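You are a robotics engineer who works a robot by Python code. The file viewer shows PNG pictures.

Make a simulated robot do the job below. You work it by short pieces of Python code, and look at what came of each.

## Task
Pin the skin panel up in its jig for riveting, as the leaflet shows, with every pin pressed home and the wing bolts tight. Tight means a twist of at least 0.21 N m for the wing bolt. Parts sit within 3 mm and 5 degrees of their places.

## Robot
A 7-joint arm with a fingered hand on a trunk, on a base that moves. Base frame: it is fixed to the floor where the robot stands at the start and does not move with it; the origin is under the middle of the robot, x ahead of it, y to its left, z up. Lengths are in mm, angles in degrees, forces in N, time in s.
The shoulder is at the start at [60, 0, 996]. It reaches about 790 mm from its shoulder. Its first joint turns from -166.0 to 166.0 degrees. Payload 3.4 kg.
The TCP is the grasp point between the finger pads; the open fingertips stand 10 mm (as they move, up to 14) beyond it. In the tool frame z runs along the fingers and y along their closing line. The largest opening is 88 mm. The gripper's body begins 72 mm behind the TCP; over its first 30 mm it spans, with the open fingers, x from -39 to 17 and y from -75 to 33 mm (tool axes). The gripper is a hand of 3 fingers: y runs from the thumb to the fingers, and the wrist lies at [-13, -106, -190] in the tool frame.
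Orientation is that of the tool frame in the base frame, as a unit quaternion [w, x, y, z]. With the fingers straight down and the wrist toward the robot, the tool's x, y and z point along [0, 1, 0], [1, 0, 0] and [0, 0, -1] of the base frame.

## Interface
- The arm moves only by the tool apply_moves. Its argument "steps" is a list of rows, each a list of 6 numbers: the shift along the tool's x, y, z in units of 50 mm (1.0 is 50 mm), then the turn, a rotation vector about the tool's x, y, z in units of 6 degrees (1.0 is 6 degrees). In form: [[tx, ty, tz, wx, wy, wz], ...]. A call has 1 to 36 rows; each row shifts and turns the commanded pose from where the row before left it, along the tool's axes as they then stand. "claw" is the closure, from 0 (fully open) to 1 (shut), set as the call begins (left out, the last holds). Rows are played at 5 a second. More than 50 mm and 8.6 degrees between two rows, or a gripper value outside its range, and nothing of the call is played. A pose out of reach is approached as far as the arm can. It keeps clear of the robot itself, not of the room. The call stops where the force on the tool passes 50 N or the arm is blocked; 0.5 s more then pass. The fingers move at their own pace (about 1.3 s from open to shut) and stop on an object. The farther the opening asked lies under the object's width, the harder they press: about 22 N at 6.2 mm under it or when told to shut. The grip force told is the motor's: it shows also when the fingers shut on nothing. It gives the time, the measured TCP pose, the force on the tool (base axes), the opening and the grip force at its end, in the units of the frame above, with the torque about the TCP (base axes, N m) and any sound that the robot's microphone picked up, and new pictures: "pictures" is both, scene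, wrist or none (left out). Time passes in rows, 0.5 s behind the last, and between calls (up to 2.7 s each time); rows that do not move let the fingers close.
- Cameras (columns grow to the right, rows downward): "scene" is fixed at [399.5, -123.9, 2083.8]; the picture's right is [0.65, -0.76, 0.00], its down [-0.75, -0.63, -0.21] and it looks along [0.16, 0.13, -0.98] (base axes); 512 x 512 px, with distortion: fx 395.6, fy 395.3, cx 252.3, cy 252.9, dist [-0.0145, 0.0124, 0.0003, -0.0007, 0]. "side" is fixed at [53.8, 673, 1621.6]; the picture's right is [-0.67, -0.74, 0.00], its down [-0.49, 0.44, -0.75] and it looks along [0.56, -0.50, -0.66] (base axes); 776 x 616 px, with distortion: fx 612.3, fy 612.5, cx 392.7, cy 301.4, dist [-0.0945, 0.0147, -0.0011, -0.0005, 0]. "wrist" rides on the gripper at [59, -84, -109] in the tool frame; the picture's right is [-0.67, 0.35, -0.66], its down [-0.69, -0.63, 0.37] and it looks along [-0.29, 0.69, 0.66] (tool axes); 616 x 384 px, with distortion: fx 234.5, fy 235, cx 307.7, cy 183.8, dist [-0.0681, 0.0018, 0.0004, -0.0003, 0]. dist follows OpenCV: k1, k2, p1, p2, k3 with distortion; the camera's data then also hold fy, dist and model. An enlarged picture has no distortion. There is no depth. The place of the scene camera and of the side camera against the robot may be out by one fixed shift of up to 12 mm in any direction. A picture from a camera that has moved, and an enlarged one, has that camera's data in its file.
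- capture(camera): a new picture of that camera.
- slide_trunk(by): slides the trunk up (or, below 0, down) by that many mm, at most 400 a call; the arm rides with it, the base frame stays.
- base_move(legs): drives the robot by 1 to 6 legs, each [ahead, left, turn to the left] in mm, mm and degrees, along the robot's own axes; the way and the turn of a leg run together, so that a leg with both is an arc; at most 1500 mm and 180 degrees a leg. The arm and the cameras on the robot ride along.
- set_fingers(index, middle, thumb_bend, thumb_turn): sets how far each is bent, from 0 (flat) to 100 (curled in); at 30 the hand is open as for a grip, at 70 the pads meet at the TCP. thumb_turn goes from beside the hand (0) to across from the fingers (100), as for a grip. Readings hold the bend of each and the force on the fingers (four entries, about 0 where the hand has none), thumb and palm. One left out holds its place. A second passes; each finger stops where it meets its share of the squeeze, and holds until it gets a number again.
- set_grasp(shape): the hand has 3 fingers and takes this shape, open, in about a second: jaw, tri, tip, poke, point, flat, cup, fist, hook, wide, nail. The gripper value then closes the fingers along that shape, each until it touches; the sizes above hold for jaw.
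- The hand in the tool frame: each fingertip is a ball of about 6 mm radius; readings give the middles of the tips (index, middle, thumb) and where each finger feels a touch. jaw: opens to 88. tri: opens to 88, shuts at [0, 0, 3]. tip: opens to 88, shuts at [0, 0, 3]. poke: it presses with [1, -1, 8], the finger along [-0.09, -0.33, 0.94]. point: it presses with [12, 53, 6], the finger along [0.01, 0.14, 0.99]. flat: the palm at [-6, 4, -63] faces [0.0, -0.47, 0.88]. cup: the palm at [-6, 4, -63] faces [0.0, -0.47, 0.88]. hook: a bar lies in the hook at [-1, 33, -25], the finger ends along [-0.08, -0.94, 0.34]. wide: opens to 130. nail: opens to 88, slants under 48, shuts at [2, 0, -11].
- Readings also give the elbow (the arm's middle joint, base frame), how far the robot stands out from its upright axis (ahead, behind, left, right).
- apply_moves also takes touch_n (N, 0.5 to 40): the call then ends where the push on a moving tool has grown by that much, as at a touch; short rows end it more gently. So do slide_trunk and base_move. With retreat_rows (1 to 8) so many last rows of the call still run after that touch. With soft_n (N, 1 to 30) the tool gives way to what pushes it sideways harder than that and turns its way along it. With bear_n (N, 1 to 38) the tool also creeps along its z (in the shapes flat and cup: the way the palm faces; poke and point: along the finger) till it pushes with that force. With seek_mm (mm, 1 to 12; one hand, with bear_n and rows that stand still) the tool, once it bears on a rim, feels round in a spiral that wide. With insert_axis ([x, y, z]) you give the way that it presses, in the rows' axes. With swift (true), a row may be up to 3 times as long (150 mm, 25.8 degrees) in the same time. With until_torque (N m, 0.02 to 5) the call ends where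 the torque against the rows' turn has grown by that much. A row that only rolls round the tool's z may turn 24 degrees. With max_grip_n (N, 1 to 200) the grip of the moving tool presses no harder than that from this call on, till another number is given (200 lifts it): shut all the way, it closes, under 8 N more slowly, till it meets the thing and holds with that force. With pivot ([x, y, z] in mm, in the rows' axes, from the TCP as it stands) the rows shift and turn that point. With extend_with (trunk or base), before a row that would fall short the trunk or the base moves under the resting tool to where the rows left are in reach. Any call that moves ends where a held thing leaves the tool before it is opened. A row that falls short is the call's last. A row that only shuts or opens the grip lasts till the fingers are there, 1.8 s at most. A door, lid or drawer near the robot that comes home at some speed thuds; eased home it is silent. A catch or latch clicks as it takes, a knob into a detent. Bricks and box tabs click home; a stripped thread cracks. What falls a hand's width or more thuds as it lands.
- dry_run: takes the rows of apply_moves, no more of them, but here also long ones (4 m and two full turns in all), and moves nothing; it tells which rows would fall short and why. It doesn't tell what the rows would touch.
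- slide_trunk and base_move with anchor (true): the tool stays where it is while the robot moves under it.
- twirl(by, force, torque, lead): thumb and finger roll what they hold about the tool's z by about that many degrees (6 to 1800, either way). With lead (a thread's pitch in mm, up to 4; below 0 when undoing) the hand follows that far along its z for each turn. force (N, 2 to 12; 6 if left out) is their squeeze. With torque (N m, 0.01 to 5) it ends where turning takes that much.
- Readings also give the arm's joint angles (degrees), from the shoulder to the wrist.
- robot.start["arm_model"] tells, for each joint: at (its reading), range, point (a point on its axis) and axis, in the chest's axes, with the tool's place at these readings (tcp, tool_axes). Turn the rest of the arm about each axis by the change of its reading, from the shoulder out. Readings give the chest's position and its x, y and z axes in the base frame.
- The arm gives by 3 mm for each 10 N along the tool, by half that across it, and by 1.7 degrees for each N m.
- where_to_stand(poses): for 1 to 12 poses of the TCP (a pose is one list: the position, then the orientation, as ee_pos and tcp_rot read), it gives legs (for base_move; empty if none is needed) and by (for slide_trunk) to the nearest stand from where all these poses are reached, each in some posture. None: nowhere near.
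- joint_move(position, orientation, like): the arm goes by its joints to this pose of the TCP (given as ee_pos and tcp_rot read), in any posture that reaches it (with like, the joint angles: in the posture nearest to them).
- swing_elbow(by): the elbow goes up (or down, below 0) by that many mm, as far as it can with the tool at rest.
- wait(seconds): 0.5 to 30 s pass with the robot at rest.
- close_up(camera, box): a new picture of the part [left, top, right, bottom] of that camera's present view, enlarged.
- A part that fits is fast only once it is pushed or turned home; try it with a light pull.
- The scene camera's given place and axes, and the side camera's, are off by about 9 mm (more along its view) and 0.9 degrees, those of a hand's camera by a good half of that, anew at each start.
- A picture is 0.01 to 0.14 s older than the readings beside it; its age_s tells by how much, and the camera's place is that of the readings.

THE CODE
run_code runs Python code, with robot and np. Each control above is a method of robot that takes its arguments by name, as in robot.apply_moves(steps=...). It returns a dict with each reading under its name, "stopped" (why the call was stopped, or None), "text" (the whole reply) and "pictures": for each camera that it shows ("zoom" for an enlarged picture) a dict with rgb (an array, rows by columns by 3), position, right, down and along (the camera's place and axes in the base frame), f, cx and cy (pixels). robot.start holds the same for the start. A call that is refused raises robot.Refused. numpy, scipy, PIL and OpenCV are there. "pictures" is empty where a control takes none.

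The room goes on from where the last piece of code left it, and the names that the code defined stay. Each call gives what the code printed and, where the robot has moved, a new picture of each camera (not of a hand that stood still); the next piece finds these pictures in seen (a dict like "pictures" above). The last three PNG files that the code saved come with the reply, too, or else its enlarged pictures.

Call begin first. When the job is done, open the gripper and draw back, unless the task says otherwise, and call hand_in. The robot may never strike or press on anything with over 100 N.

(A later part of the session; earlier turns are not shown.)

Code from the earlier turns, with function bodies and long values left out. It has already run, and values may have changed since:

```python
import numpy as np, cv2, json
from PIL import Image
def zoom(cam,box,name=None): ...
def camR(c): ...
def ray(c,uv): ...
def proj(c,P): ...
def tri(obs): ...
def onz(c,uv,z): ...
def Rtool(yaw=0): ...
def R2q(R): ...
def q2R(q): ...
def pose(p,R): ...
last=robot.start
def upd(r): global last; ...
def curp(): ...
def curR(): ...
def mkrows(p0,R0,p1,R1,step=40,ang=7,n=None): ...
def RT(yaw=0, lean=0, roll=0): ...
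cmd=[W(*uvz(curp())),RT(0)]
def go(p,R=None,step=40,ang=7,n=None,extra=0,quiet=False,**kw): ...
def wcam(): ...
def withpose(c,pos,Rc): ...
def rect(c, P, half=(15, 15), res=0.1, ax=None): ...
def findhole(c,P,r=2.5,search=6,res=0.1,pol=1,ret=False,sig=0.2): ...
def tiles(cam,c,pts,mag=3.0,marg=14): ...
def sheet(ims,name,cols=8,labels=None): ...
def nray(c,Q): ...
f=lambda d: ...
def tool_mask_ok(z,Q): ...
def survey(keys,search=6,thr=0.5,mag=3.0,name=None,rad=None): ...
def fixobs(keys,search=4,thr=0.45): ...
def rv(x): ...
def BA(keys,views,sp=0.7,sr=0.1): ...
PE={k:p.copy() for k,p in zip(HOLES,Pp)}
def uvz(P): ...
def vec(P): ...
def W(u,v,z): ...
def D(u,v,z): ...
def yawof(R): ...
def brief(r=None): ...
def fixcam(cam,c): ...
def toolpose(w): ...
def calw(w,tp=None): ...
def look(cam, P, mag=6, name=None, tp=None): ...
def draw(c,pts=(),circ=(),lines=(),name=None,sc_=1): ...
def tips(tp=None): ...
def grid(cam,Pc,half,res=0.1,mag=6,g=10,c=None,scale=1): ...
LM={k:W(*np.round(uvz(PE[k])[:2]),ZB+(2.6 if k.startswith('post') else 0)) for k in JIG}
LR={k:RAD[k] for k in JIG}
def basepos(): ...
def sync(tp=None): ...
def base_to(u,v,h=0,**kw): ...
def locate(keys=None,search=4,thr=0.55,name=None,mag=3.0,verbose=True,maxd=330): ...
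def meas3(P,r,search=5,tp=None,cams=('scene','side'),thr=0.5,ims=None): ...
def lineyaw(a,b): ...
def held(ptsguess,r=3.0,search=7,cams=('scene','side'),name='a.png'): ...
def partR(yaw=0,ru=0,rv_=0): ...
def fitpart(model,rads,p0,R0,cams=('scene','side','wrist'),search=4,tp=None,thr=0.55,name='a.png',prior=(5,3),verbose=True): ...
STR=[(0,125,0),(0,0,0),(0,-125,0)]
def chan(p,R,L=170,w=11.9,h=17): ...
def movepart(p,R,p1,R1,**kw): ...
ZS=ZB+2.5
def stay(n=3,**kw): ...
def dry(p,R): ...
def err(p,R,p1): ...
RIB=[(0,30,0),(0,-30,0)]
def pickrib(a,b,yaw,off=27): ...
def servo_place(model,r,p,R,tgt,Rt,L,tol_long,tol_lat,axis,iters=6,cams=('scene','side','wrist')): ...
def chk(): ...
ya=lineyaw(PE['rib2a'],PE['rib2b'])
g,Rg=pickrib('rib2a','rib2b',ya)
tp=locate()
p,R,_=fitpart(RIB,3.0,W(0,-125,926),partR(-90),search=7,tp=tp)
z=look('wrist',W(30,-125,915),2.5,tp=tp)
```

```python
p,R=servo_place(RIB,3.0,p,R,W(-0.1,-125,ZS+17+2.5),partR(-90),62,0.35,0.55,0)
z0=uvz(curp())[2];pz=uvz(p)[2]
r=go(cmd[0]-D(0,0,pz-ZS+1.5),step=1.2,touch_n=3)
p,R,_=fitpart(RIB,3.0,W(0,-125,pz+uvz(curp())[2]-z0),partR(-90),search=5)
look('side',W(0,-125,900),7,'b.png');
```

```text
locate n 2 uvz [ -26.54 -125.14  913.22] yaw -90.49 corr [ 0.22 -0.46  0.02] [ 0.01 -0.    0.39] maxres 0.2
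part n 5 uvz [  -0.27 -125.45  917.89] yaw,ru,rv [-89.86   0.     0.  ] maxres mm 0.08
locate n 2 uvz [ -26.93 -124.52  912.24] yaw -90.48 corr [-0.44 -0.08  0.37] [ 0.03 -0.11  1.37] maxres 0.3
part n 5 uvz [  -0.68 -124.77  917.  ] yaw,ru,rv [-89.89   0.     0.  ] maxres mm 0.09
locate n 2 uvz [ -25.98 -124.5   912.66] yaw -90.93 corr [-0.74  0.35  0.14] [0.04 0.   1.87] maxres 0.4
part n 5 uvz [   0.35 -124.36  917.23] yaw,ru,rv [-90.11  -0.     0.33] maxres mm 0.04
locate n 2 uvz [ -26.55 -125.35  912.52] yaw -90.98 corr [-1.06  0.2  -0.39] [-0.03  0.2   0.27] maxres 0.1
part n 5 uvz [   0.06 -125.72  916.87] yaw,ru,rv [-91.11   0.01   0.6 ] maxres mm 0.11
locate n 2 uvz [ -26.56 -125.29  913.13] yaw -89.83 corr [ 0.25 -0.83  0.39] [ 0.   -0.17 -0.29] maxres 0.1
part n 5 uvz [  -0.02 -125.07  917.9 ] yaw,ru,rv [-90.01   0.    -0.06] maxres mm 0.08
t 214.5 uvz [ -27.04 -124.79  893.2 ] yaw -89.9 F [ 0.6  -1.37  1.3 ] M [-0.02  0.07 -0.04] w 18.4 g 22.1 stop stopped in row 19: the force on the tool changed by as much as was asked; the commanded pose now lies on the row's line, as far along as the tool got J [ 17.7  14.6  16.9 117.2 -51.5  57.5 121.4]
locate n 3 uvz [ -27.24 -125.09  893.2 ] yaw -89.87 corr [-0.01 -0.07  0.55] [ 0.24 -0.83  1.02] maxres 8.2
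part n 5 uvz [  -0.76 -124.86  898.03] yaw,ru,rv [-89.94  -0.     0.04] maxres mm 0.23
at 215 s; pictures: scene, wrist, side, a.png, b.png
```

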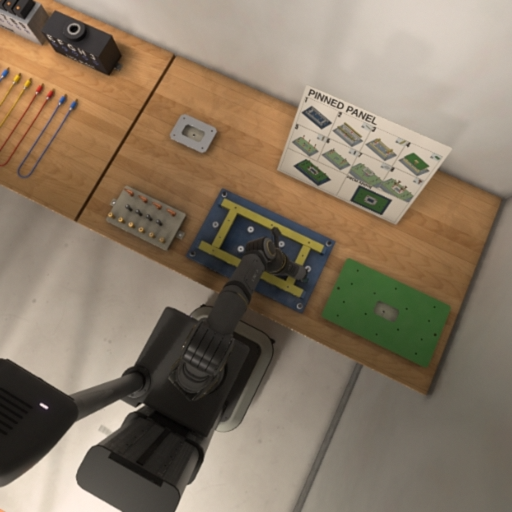

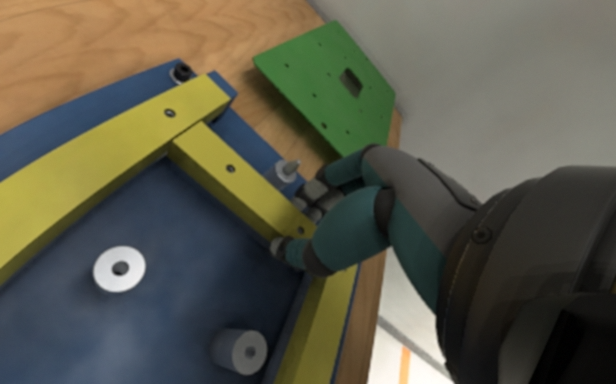

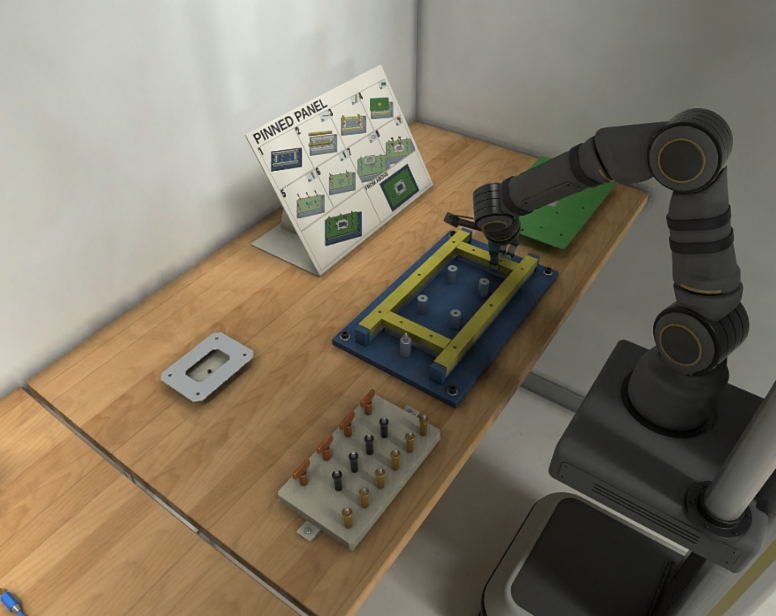

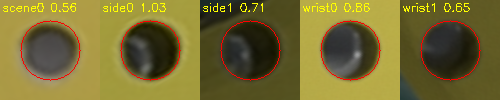

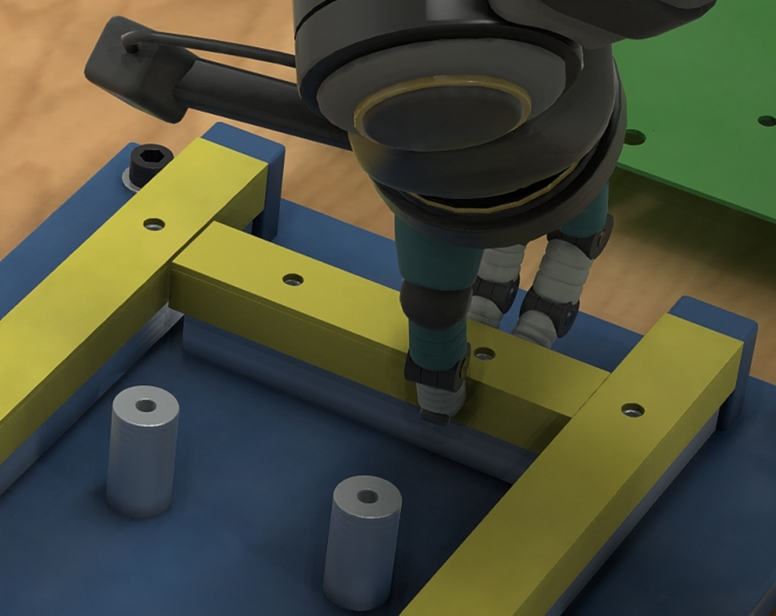

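```python
go(cmd[0]+D(1.1,0,0),n=1,extra=3)
p,R,_=fitpart(RIB,3.0,W(0,-125,ZS),partR(-90),search=3,cams=('scene','side'))
stay(5,claw=0.62)
go(cmd[0]+D(0,0,40),step=8)
go(W(-150,0,1080),RT(0),ang=6)
chk()
zsk=np.mean([PE[k][2] for k in PE if k.startswith('skin ')]);print(zsk)
im=grid('scene',W(-10,-420,zsk),(190,120),0.35,mag=2.8,g=20);Image.fromarray(im).save('a.png')
im=grid('scene',W(-10,-420,zsk),(60,50),0.12,mag=6,g=10);Image.fromarray(im).save('b.png')
look('side',W(-90,-270,zsk),9,'c.png');
```

```text
t 215.4 uvz [ -26.89 -125.03  893.2 ] yaw -89.9 F [-0.38  1.01  1.5 ] M [ 0.01 -0.01  0.01] w 18.4 g 21.9 stop None J [ 17.7  14.6  16.8 117.1 -51.5  57.5 121.3]
part n 3 uvz [  -0.58 -125.41  897.77] yaw,ru,rv [-89.27   0.    -0.33] maxres mm 0.16
t 217.4 uvz [ -26.84 -125.25  893.  ] yaw -89.8 F [-0.3  -0.85  0.1 ] M [ 0.01 -0.03 -0.03] w 33.5 g 0.0 stop None J [ 17.7  14.6  16.8 117.2 -51.5  57.4 121.3]
t 218.9 uvz [ -25.64 -125.84  933.5 ] yaw -89.8 F [-0.99 -0.28  0.2 ] M [ 0.01 -0.04  0.04] w 33.5 g 0.0 stop None J [ 18.2   9.9  17.2 114.7 -47.1  61.5 114.6]
t 223.6 uvz [-151.51   -0.45 1078.9 ] yaw 0.4 F [0. 0. 0.] M [0.03 0.03 0.02] w 33.5 g 0.1 stop None J [-53.1 -57.4 -25.5 133.4 -42.4  69.5  36. ]
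far part n 6 uvz [ 75.2   -0.46 897.71] yaw,ru,rv [-0.09 -0.1   0.  ] maxres mm 0.12
near part n 5 uvz [-75.25  -0.45 897.85] yaw,ru,rv [ 0.01 -0.1   0.  ] maxres mm 0.18
left part n 3 uvz [  0.55 124.8  897.62] yaw,ru,rv [90.21 -0.   -0.08] maxres mm 0.13
right part n 3 uvz [  -0.65 -125.23  897.98] yaw,ru,rv [90.33  0.   -0.04] maxres mm 0.19
882.8994861878161
at 224 s; pictures: scene, wrist, side, a.png, b.png, c.png
```

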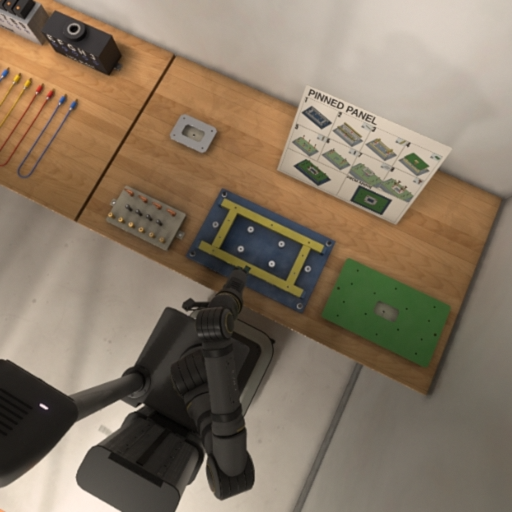

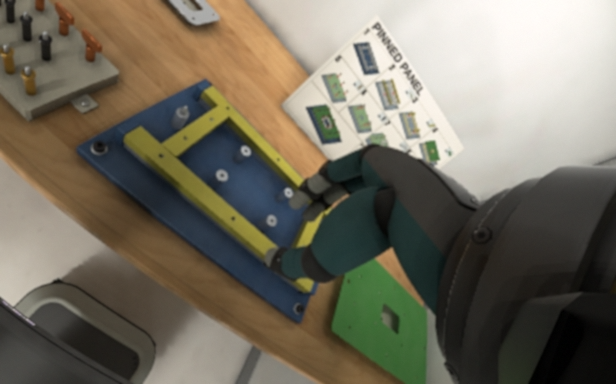

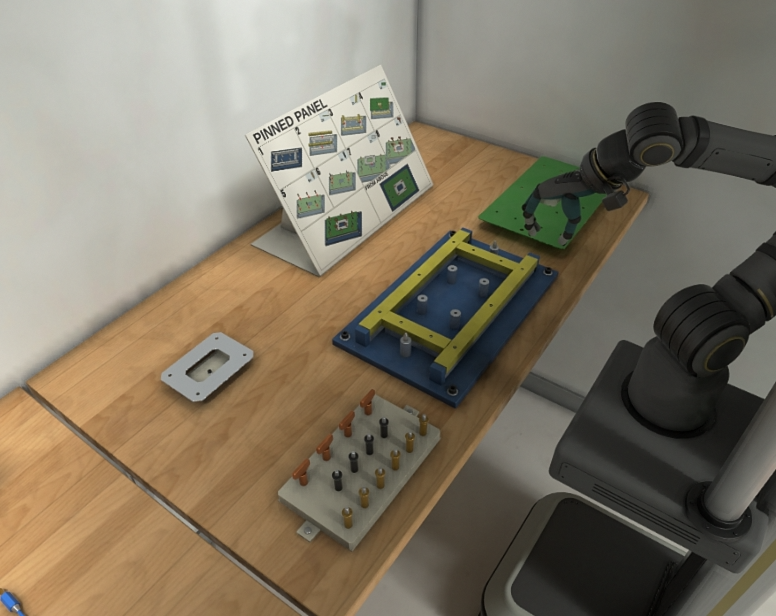

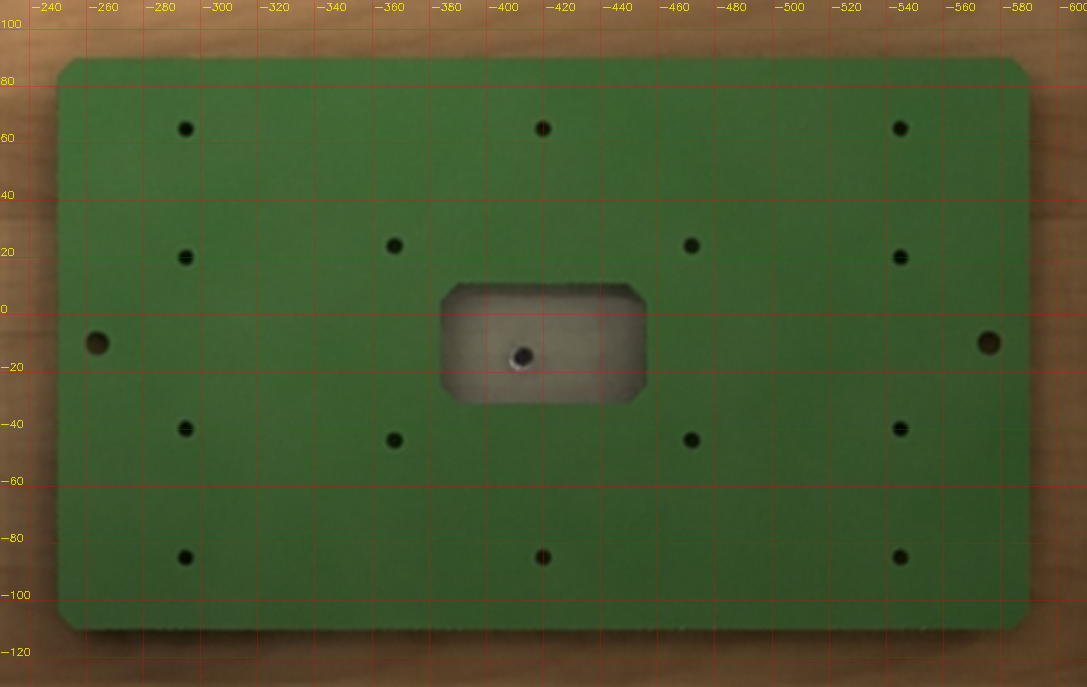

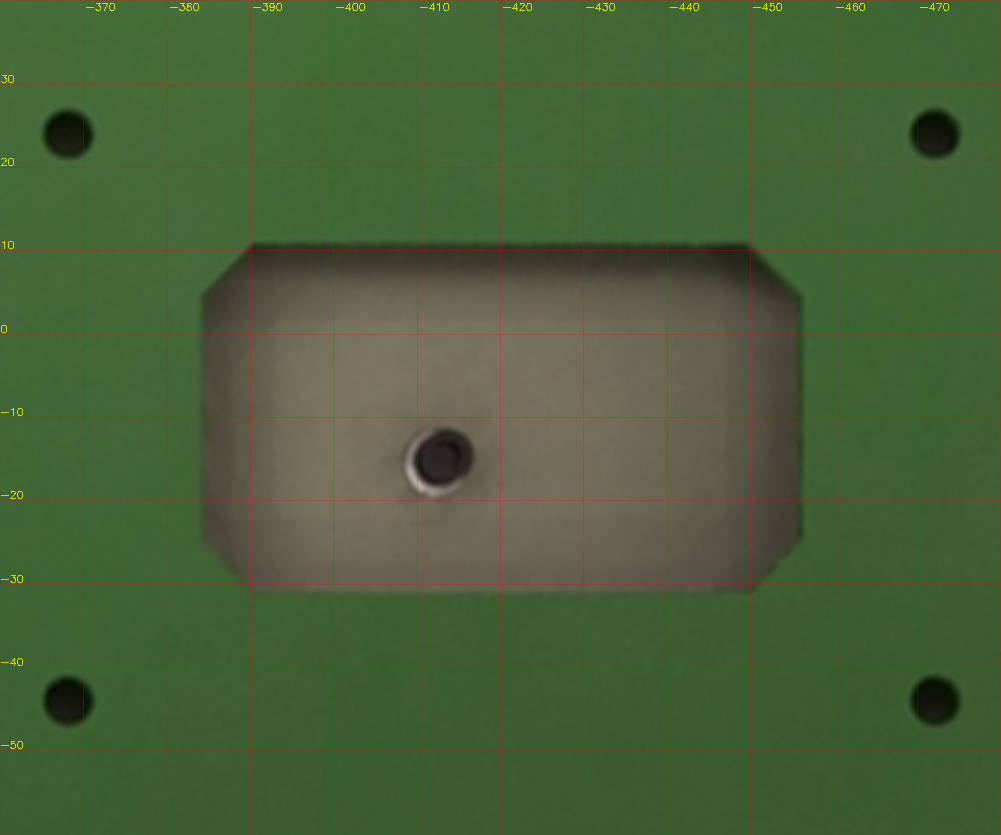

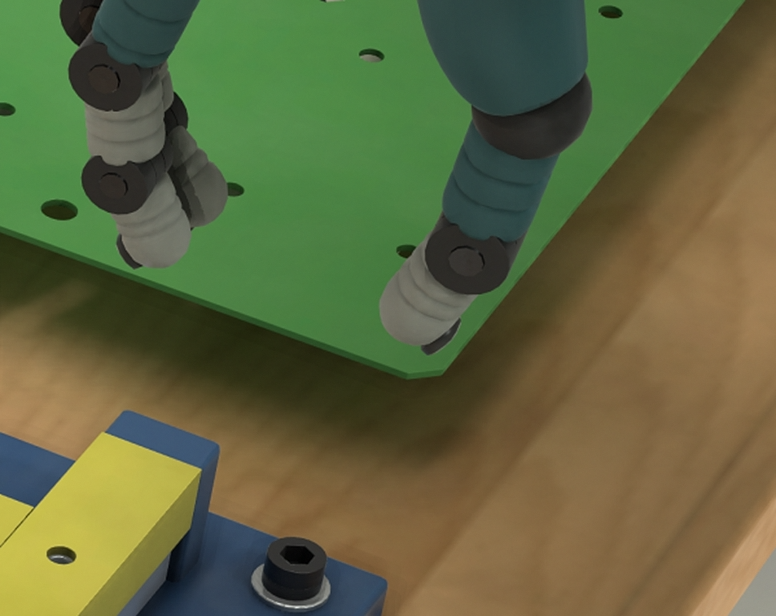

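```python
for k in ['ribRf','ribRn']: LM.pop(k)
LMJ=dict(LM)
SK=[(a,b,0) for a in (75,30,-30,-75) for b in (125,-125)]+[(75,0,0),(-75,0,0)]+[(a,b,0) for a in (34,-34) for b in (52,-52)]
def setskinLM(p,R):
    LM.clear()
    for i,m_ in enumerate(SK): LM['sk%d'%i]=p+R@np.array(m_,float);LR['sk%d'%i]=2.7
go(W(-50,-100,1020),RT(0),claw=0)
base_to(-500,-250)
ps,Rs,_=fitpart(SK,2.7,W(-10,-420,zsk),partR(),cams=('scene','side'),search=2)
setskinLM(ps,Rs)
go(W(-70.5,-420,960),RT(0))
go(W(-70.5,-420,910),RT(0),step=10,extra=3)
tp=locate(name='a.png');print([uvz(t) for t in tips(tp)])
z=look('side',tp[0],8);draw(z,circ=[(t,6) for t in tips(tp)],name='b.png')
z=look('wrist',tp[0],2,tp=tp);draw(z,circ=[(t,6) for t in tips(tp)],name='c.png',sc_=1.5);
```

```text
t 224.9 uvz [ -50.79 -102.57 1020.2 ] yaw 0.4 F [ 0.25 -0.26  0.4 ] M [ 0.01  0.01 -0.01] w 82.7 g 0.1 stop None J [-63.1 -49.6 -60.3 124.  -53.5  51.9  20.9]
base [-501.5 -251.2   -0.4] None
part n 26 uvz [ -10.01 -420.11  882.84] yaw,ru,rv [ 0.01 -0.07  0.05] maxres mm 0.10
t 228.1 uvz [ -72.11 -419.59  959.8 ] yaw 0.0 F [ 0.3  -0.48  0.4 ] M [-0.02  0.    0.01] w 82.7 g 0.1 stop None J [-67.2 -53.  -78.1 120.5 -59.5  44.2  11.7]
t 229.8 uvz [ -71.75 -419.78  909.1 ] yaw 0.0 F [-0.72 -0.45 -0.2 ] M [-0.03  0.02  0.02] w 82.7 g 0.1 stop None J [-69.6 -52.7 -86.6 124.5 -66.1  36.   15.4]
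locate n 9 uvz [ -71.86 -420.06  910.73] yaw 0.07 corr [ 0.17 -0.    0.9 ] [-0.14 -0.78 -0.03] maxres 1.9
[array([ -21.36, -415.19,  908.81]), array([ -21.64, -430.29,  907.59]), array([-122.16, -419.82,  909.65])]
at 230 s; pictures: scene, wrist, side, a.png, b.png, c.png
```

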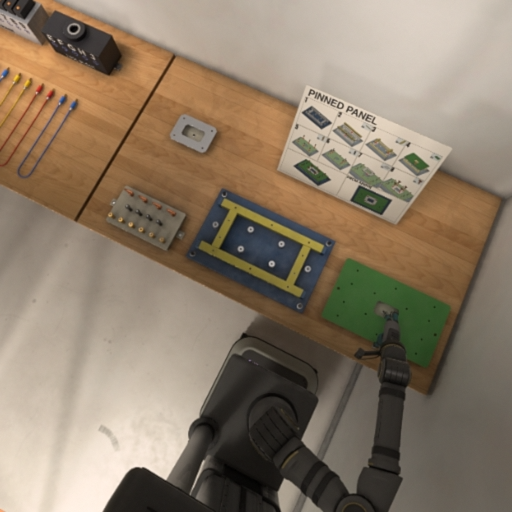

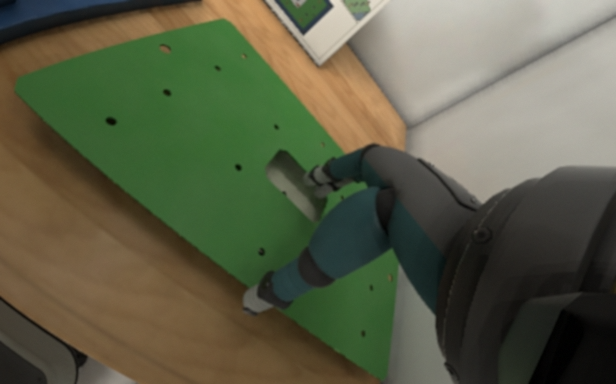

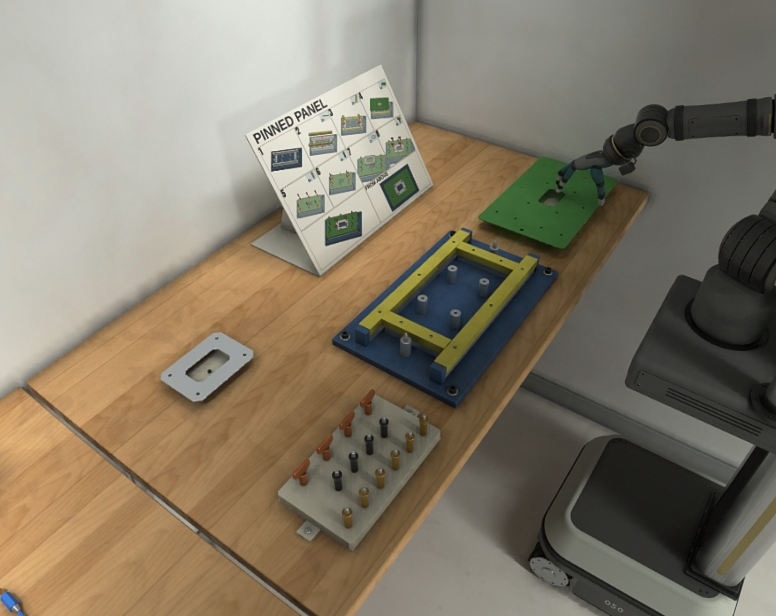

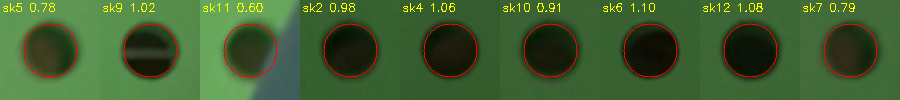

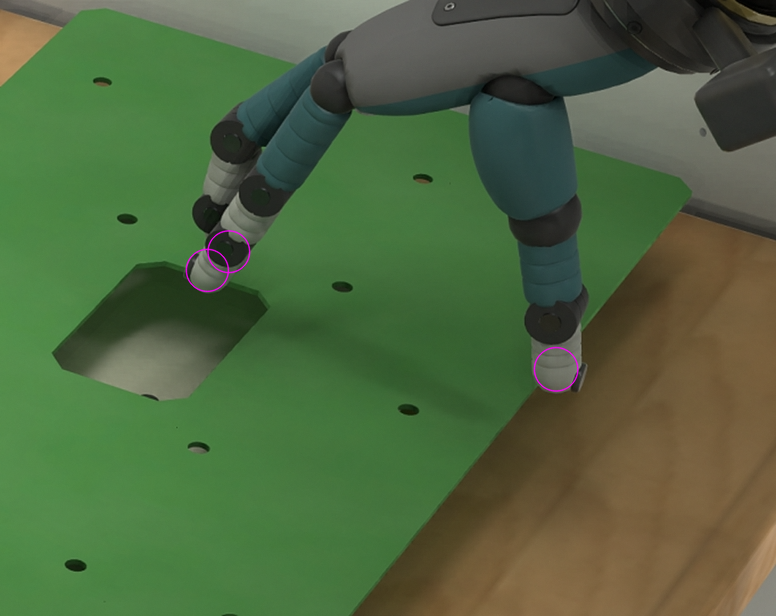

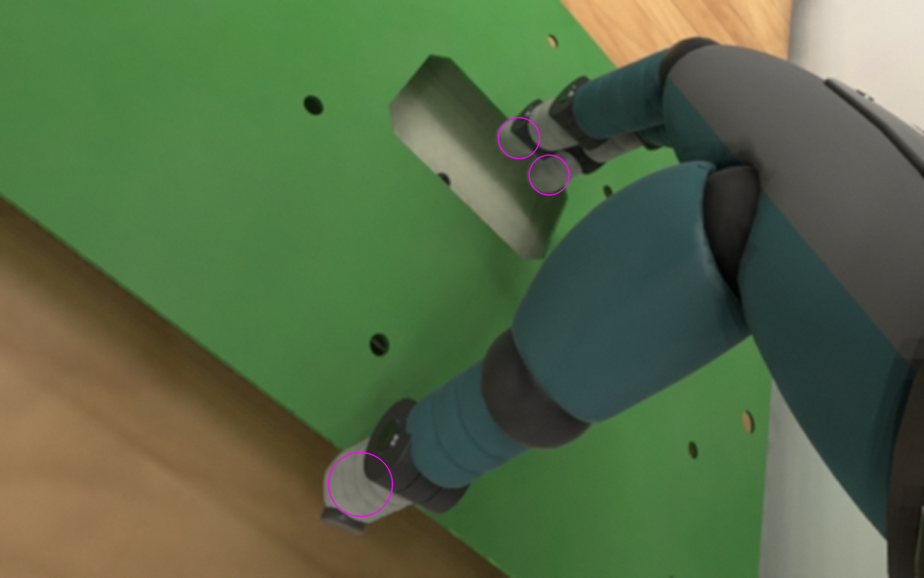

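```python
print('elbow',uvz(last['elbow']),last['stands out'],basepos())
go(cmd[0]+D(0,0,40),step=20)
r=upd(robot.swing_elbow(by=150));print(r['stopped'],'elbow',uvz(last['elbow']));brief()
```

```text
elbow [-479.66 -453.95 1178.3 ] [491.0, 273.0, 275.0, 274.0] (np.float64(-501.44318819861866), np.float64(-250.99690569567053), np.float64(-0.4128878660683295))
t 230.9 uvz [ -71.34 -419.36  950.1 ] yaw 0.0 F [ 0.66 -0.26  0.6 ] M [ 0.    0.   -0.03] w 82.7 g 0.0 stop None J [-67.5 -52.7 -79.7 121.4 -60.2  42.3  12.1]
None elbow [-428.85 -312.83 1273.8 ]
t 232.8 uvz [ -71.27 -419.48  950.  ] yaw 0.0 F [-0.24 -0.15  0.  ] M [-0.    0.04  0.  ] w 82.7 g 0.0 stop None J [-62.5 -10.7 -92.9 121.4  19.4  27.9 -48.6]
at 233 s; pictures: scene, wrist, side
```

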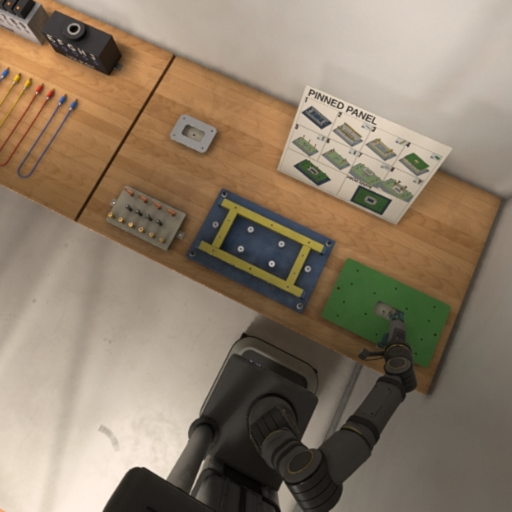

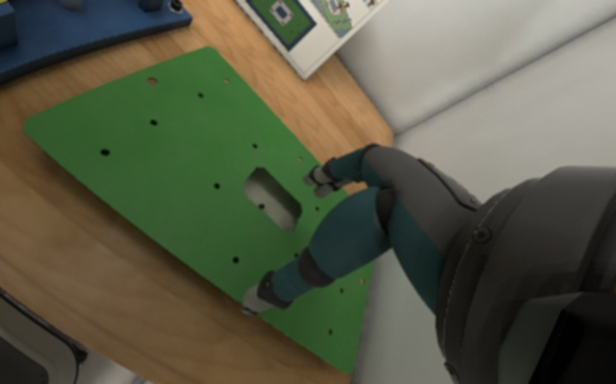

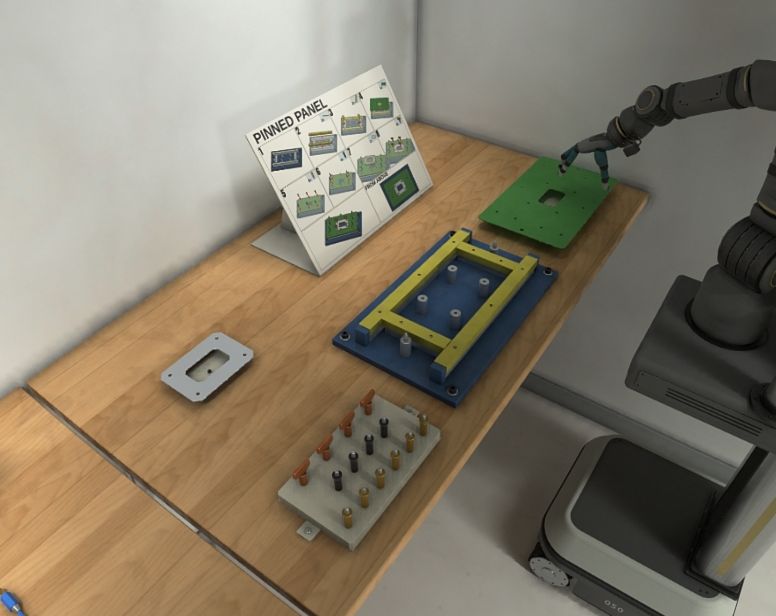

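```python
go(W(-70.3,-420,900),RT(0),step=10,extra=3)
tp=locate();sync(tp)
go(W(-70.3,-420.1,894),RT(0),step=3,extra=2)
go(W(-70.3,-420.1,882.5),RT(0),step=2,touch_n=2.5)
tp=locate();print([uvz(t) for t in tips(tp)])
look('side',curp(),9,'a.png')
if not last['stopped']:
    stay(7,claw=0.3);print(last['fingertips'],last['finger forces'])
    look('side',curp(),9,'b.png')
    look('wrist',curp(),2,'c.png')
```

```text
t 234.6 uvz [ -70.44 -419.88  900.2 ] yaw 0.0 F [-0.6  -0.37  0.  ] M [-0.01  0.    0.01] w 82.7 g 0.1 stop None J [ -79.9  -18.1 -109.5  125.1   11.8   18.   -46. ]
locate n 8 uvz [ -71.39 -419.71  900.3 ] yaw 0.06 corr [-0.68 -0.16 -0.13] [ 0.68 -0.44  0.71] maxres 0.3
t 235.7 uvz [ -69.39 -419.82  893.2 ] yaw 0.1 F [-1.    0.54  0.  ] M [-0.02  0.01  0.01] w 82.7 g 0.0 stop None J [ -82.2  -19.2 -111.9  125.    10.6   16.9  -45.5]
t 237.3 uvz [ -70.6  -420.56  883.2 ] yaw 0.1 F [ 0.1  -0.02 -0.4 ] M [ 0.01  0.02 -0.04] w 82.7 g 0.1 stop None J [ -84.8  -20.9 -114.6  125.5    9.2   14.9  -45.1]
locate n 8 uvz [ -70.41 -421.09  883.33] yaw 0.07 corr [-0.15 -0.56 -0.08] [0.27 0.22 0.11] maxres 0.4
[array([ -19.91, -416.22,  881.4 ]), array([ -20.19, -431.32,  880.17]), array([-120.71, -420.86,  882.27])]
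t 239.1 uvz [ -70.25 -421.26  882.2 ] yaw 0.0 F [-0.2   0.46  0.  ] M [0.04 0.12 0.  ] w 75.2 g 22.1 stop None J [ -85.   -20.8 -114.8  125.5    9.1   15.   -45. ]
[[4.8, 44.3, 2.5], [-9.5, 44.0, 3.8], [0.0, -41.6, 2.2]] [14.2, 8.0, 0.1, 0.1, 22.4, 0.0]
at 239 s; pictures: scene, wrist, side, a.png, b.png, c.png
```

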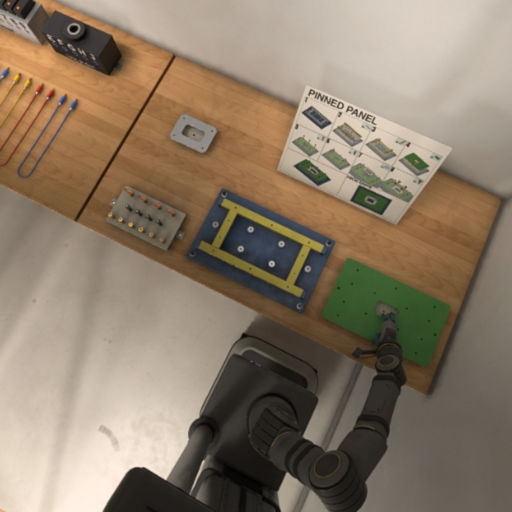

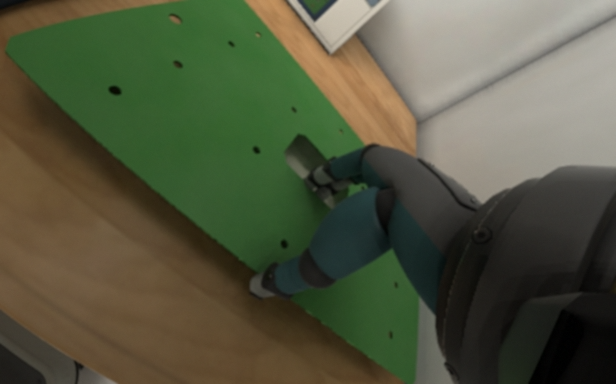

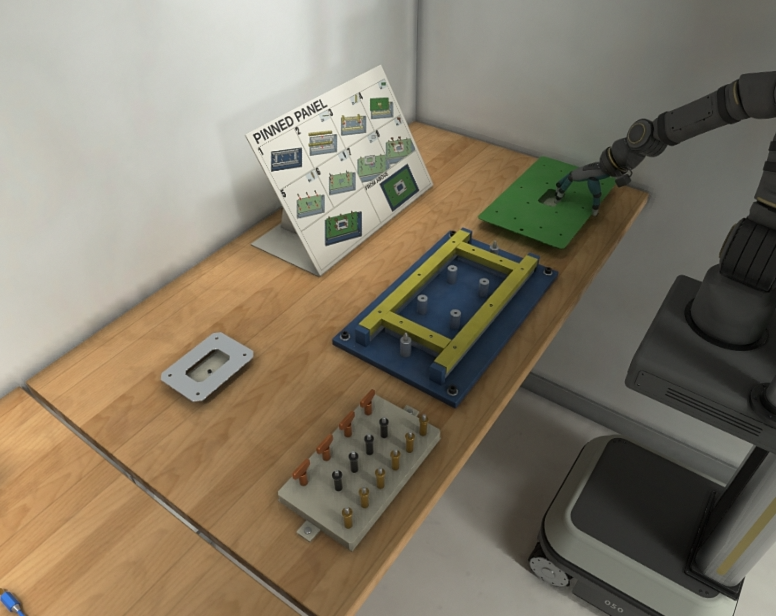

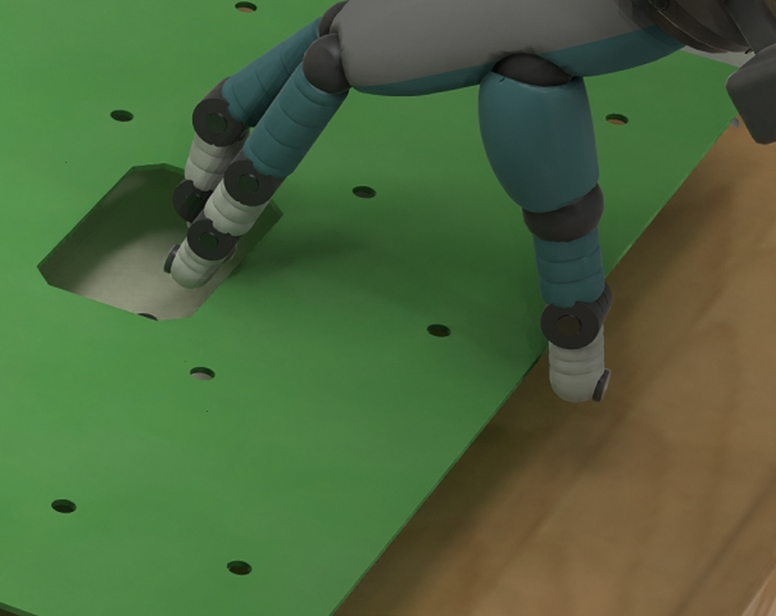

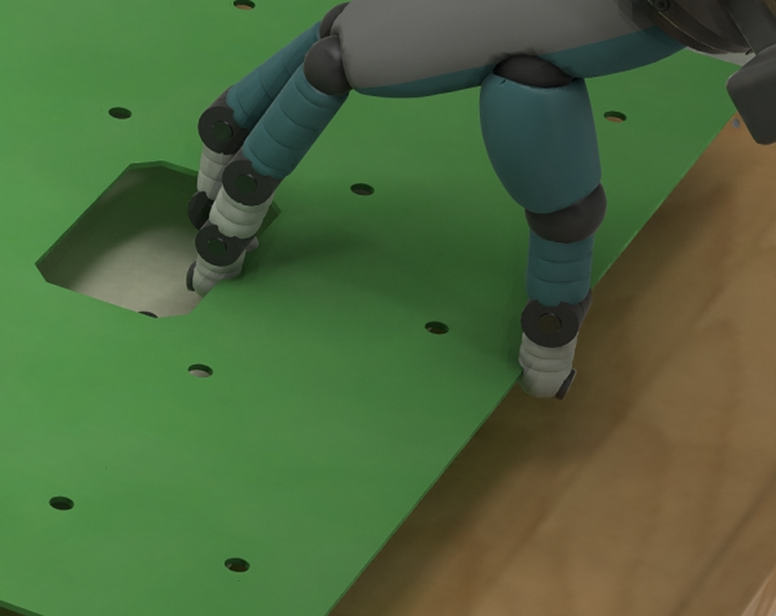

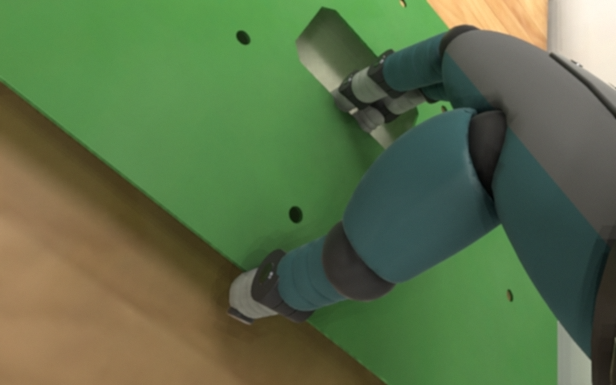

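```python
SK4=[(75,125,0),(-75,125,0),(75,-125,0),(-75,-125,0),(75,0,0),(30,125,0),(-30,125,0),(34,52,0)]
go(cmd[0]+D(0,0,8),step=2,extra=2)
p,R,_=fitpart(SK4,2.7,ps+D(0,0,7),Rs,cams=('scene','side'),search=8)
upd(robot.wait(seconds=3));brief();print(last['fingertips'],last['finger forces'])
p,R,_=fitpart(SK4,2.7,p,R,cams=('scene','side'),search=5)
look('side',curp(),4,'b.png');
```

```text
t 240.4 uvz [ -69.63 -420.38  888.4 ] yaw 0.0 F [ 0.56 -0.23 -3.8 ] M [-0.01  0.18 -0.01] w 76.0 g 21.9 stop None J [ -83.6  -19.8 -113.3  125.1    9.7   16.3  -44.9]
part n 15 uvz [  -9.1  -420.24  884.93] yaw,ru,rv [-0.1  -0.11  2.18] maxres mm 0.16
t 243.4 uvz [ -69.46 -420.11  888.5 ] yaw 0.0 F [-0.03  0.31 -2.2 ] M [ 0.03  0.15 -0.03] w 76.0 g 22.5 stop None J [ -83.7  -19.7 -113.2  125.2    9.7   16.3  -44.8]
[[4.9, 44.3, 3.9], [-10.0, 44.3, 4.2], [0.0, -41.6, 2.2]] [13.6, 7.9, 0.0, 0.0, 21.8, 0.0]
part n 15 uvz [  -8.93 -419.98  885.04] yaw,ru,rv [-0.2  -0.05  2.24] maxres mm 0.10
at 243 s; pictures: scene, wrist, side, a.png, b.png
```

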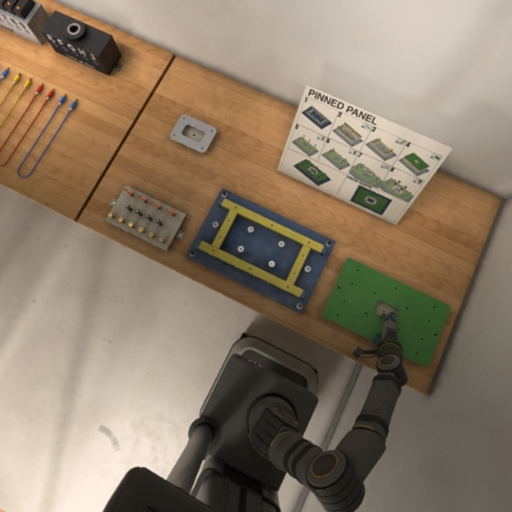

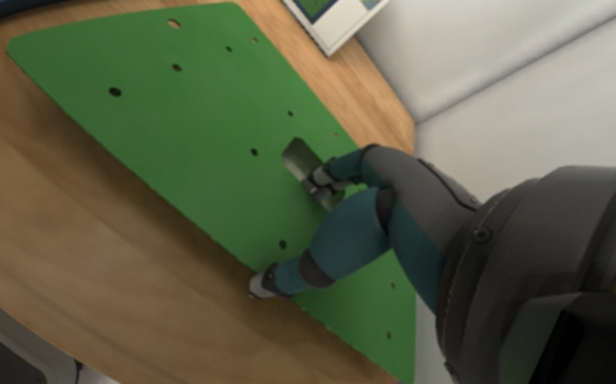

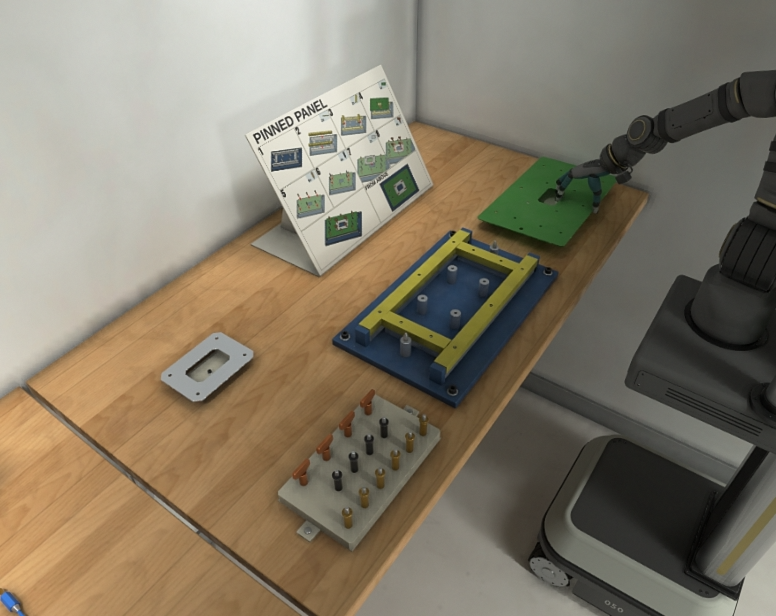

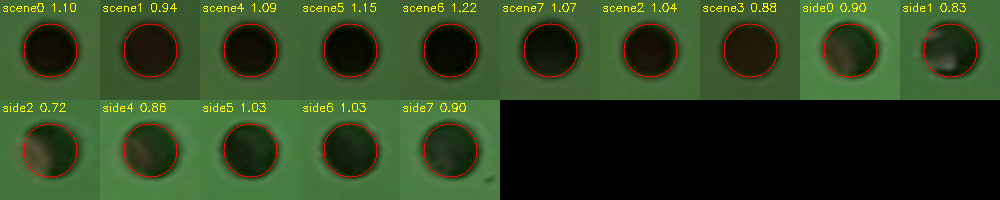

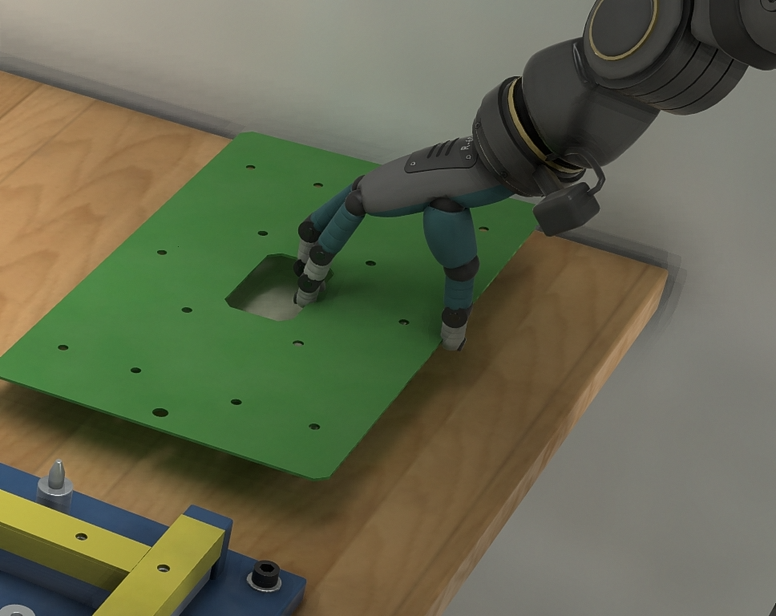

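```python
go(cmd[0]+D(0,0,10),step=2,extra=2)
p,R,_=fitpart(SK4,2.7,p+D(0,0,9),R,cams=('scene','side'),search=8)
upd(robot.wait(seconds=4));brief();print(last['fingertips'],last['finger forces'])
p,R,_=fitpart(SK4,2.7,p,R,cams=('scene','side'),search=5)
look('side',curp()+D(20,0,0),9,'b.png');
```

```text
t 244.6 uvz [ -69.43 -420.84  894.9 ] yaw -0.1 F [-1.    0.13 -0.5 ] M [ 0.01 -0.    0.01] w 59.2 g 0.1 stop stopped in row 4: the held thing left the tool; the commanded pose is now the measured one J [ -82.2  -19.3 -111.7  124.7   10.2   17.1  -45. ]
part n 0 uvz [  -8.93 -419.98  894.04] yaw,ru,rv [-0.2  -0.05  2.24] maxres mm -1.00
t 248.6 uvz [ -69.94 -420.82  894.7 ] yaw -0.1 F [ 0.94  0.5  -0.7 ] M [ 0.01 -0.   -0.01] w 60.6 g 0.0 stop None J [ -82.   -19.3 -111.6  124.8   10.2   17.1  -45.1]
[[5.0, 36.8, 2.9], [-8.7, 37.2, 2.6], [-0.1, -36.8, 2.3]] [0.0, 0.1, 0.1, 0.0, 0.1, 0.0]
part n 0 uvz [  -8.93 -419.98  894.04] yaw,ru,rv [-0.2  -0.05  2.24] maxres mm -1.00
at 249 s; pictures: scene, wrist, side, b.png
```

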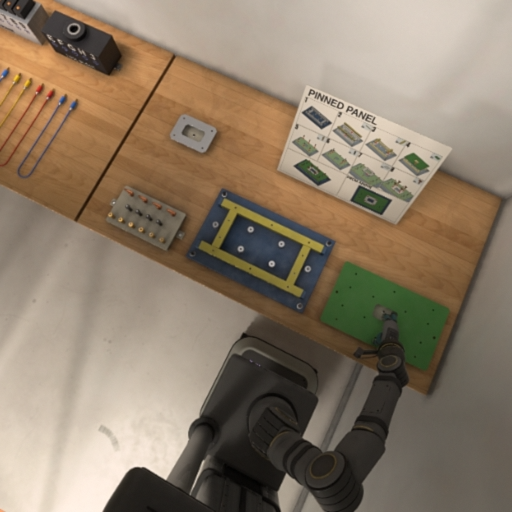

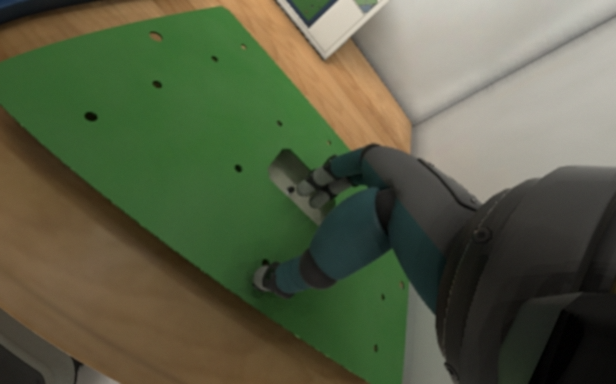

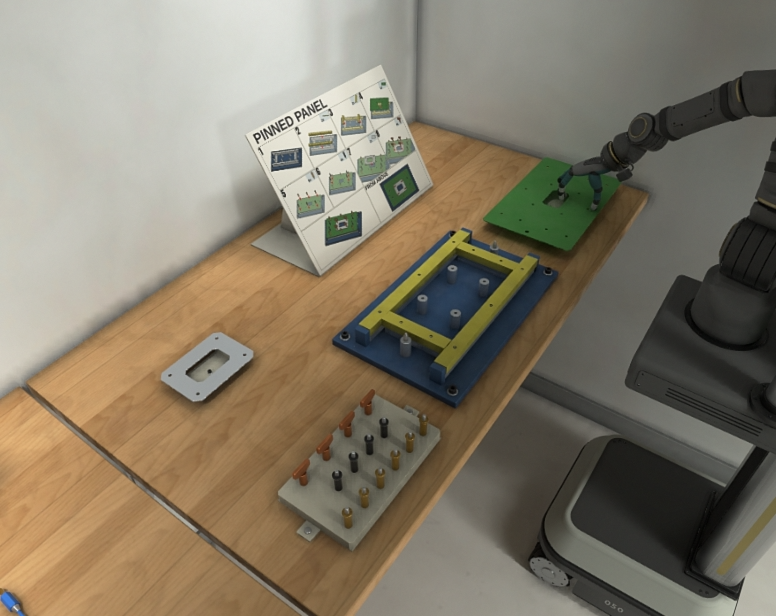

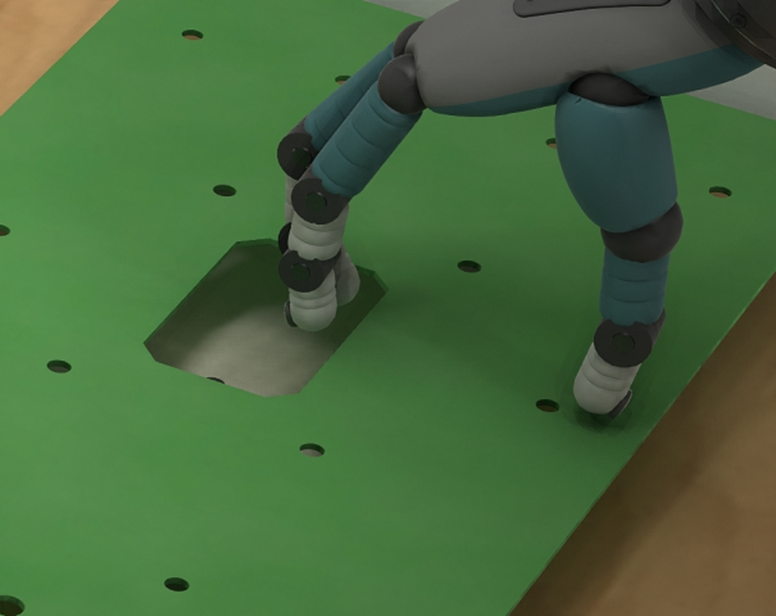

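```python
sync()
go(cmd[0]+D(0,0,40),step=10,claw=0.1)
go(W(-120,-420,960),RT(0),extra=2)
ps,Rs,_=fitpart(SK,2.7,W(-20,-420,zsk),partR(),cams=('scene','side'),search=9)
ps,Rs,_=fitpart(SK,2.7,ps,Rs,cams=('scene','side'),search=2)
setskinLM(ps,Rs)
tp=locate()
look('wrist',ps,4,'b.png',tp=tp)
im=grid('scene',ps,(70,50),0.14,mag=6,g=10);Image.fromarray(im).save('c.png')
```

```text
t 250.0 uvz [ -68.49 -419.93  933.9 ] yaw -0.1 F [-0.26 -0.66  0.2 ] M [0.   0.02 0.  ] w 80.1 g 0.0 stop None J [-70.2 -13.9 -99.8 122.3  15.   24.6 -46.1]
t 251.1 uvz [-118.96 -419.17  960.4 ] yaw -0.1 F [-0.07  0.12 -0.6 ] M [ 0.    0.02 -0.02] w 80.1 g 0.0 stop None J [-27.3 -18.9 -60.8 129.1   9.9  30.  -44.3]
part n 27 uvz [ -20.44 -420.51  882.85] yaw,ru,rv [ 0.48 -0.08  0.05] maxres mm 0.17
part n 27 uvz [ -20.37 -420.47  882.77] yaw,ru,rv [ 0.48 -0.1   0.05] maxres mm 0.21
locate n 8 uvz [-119.33 -419.12  960.83] yaw 0.01 corr [-0.54 -0.26 -0.02] [ 0.27 -1.01  1.28] maxres 0.4
at 251 s; pictures: scene, wrist, side, a.png, b.png, c.png
```

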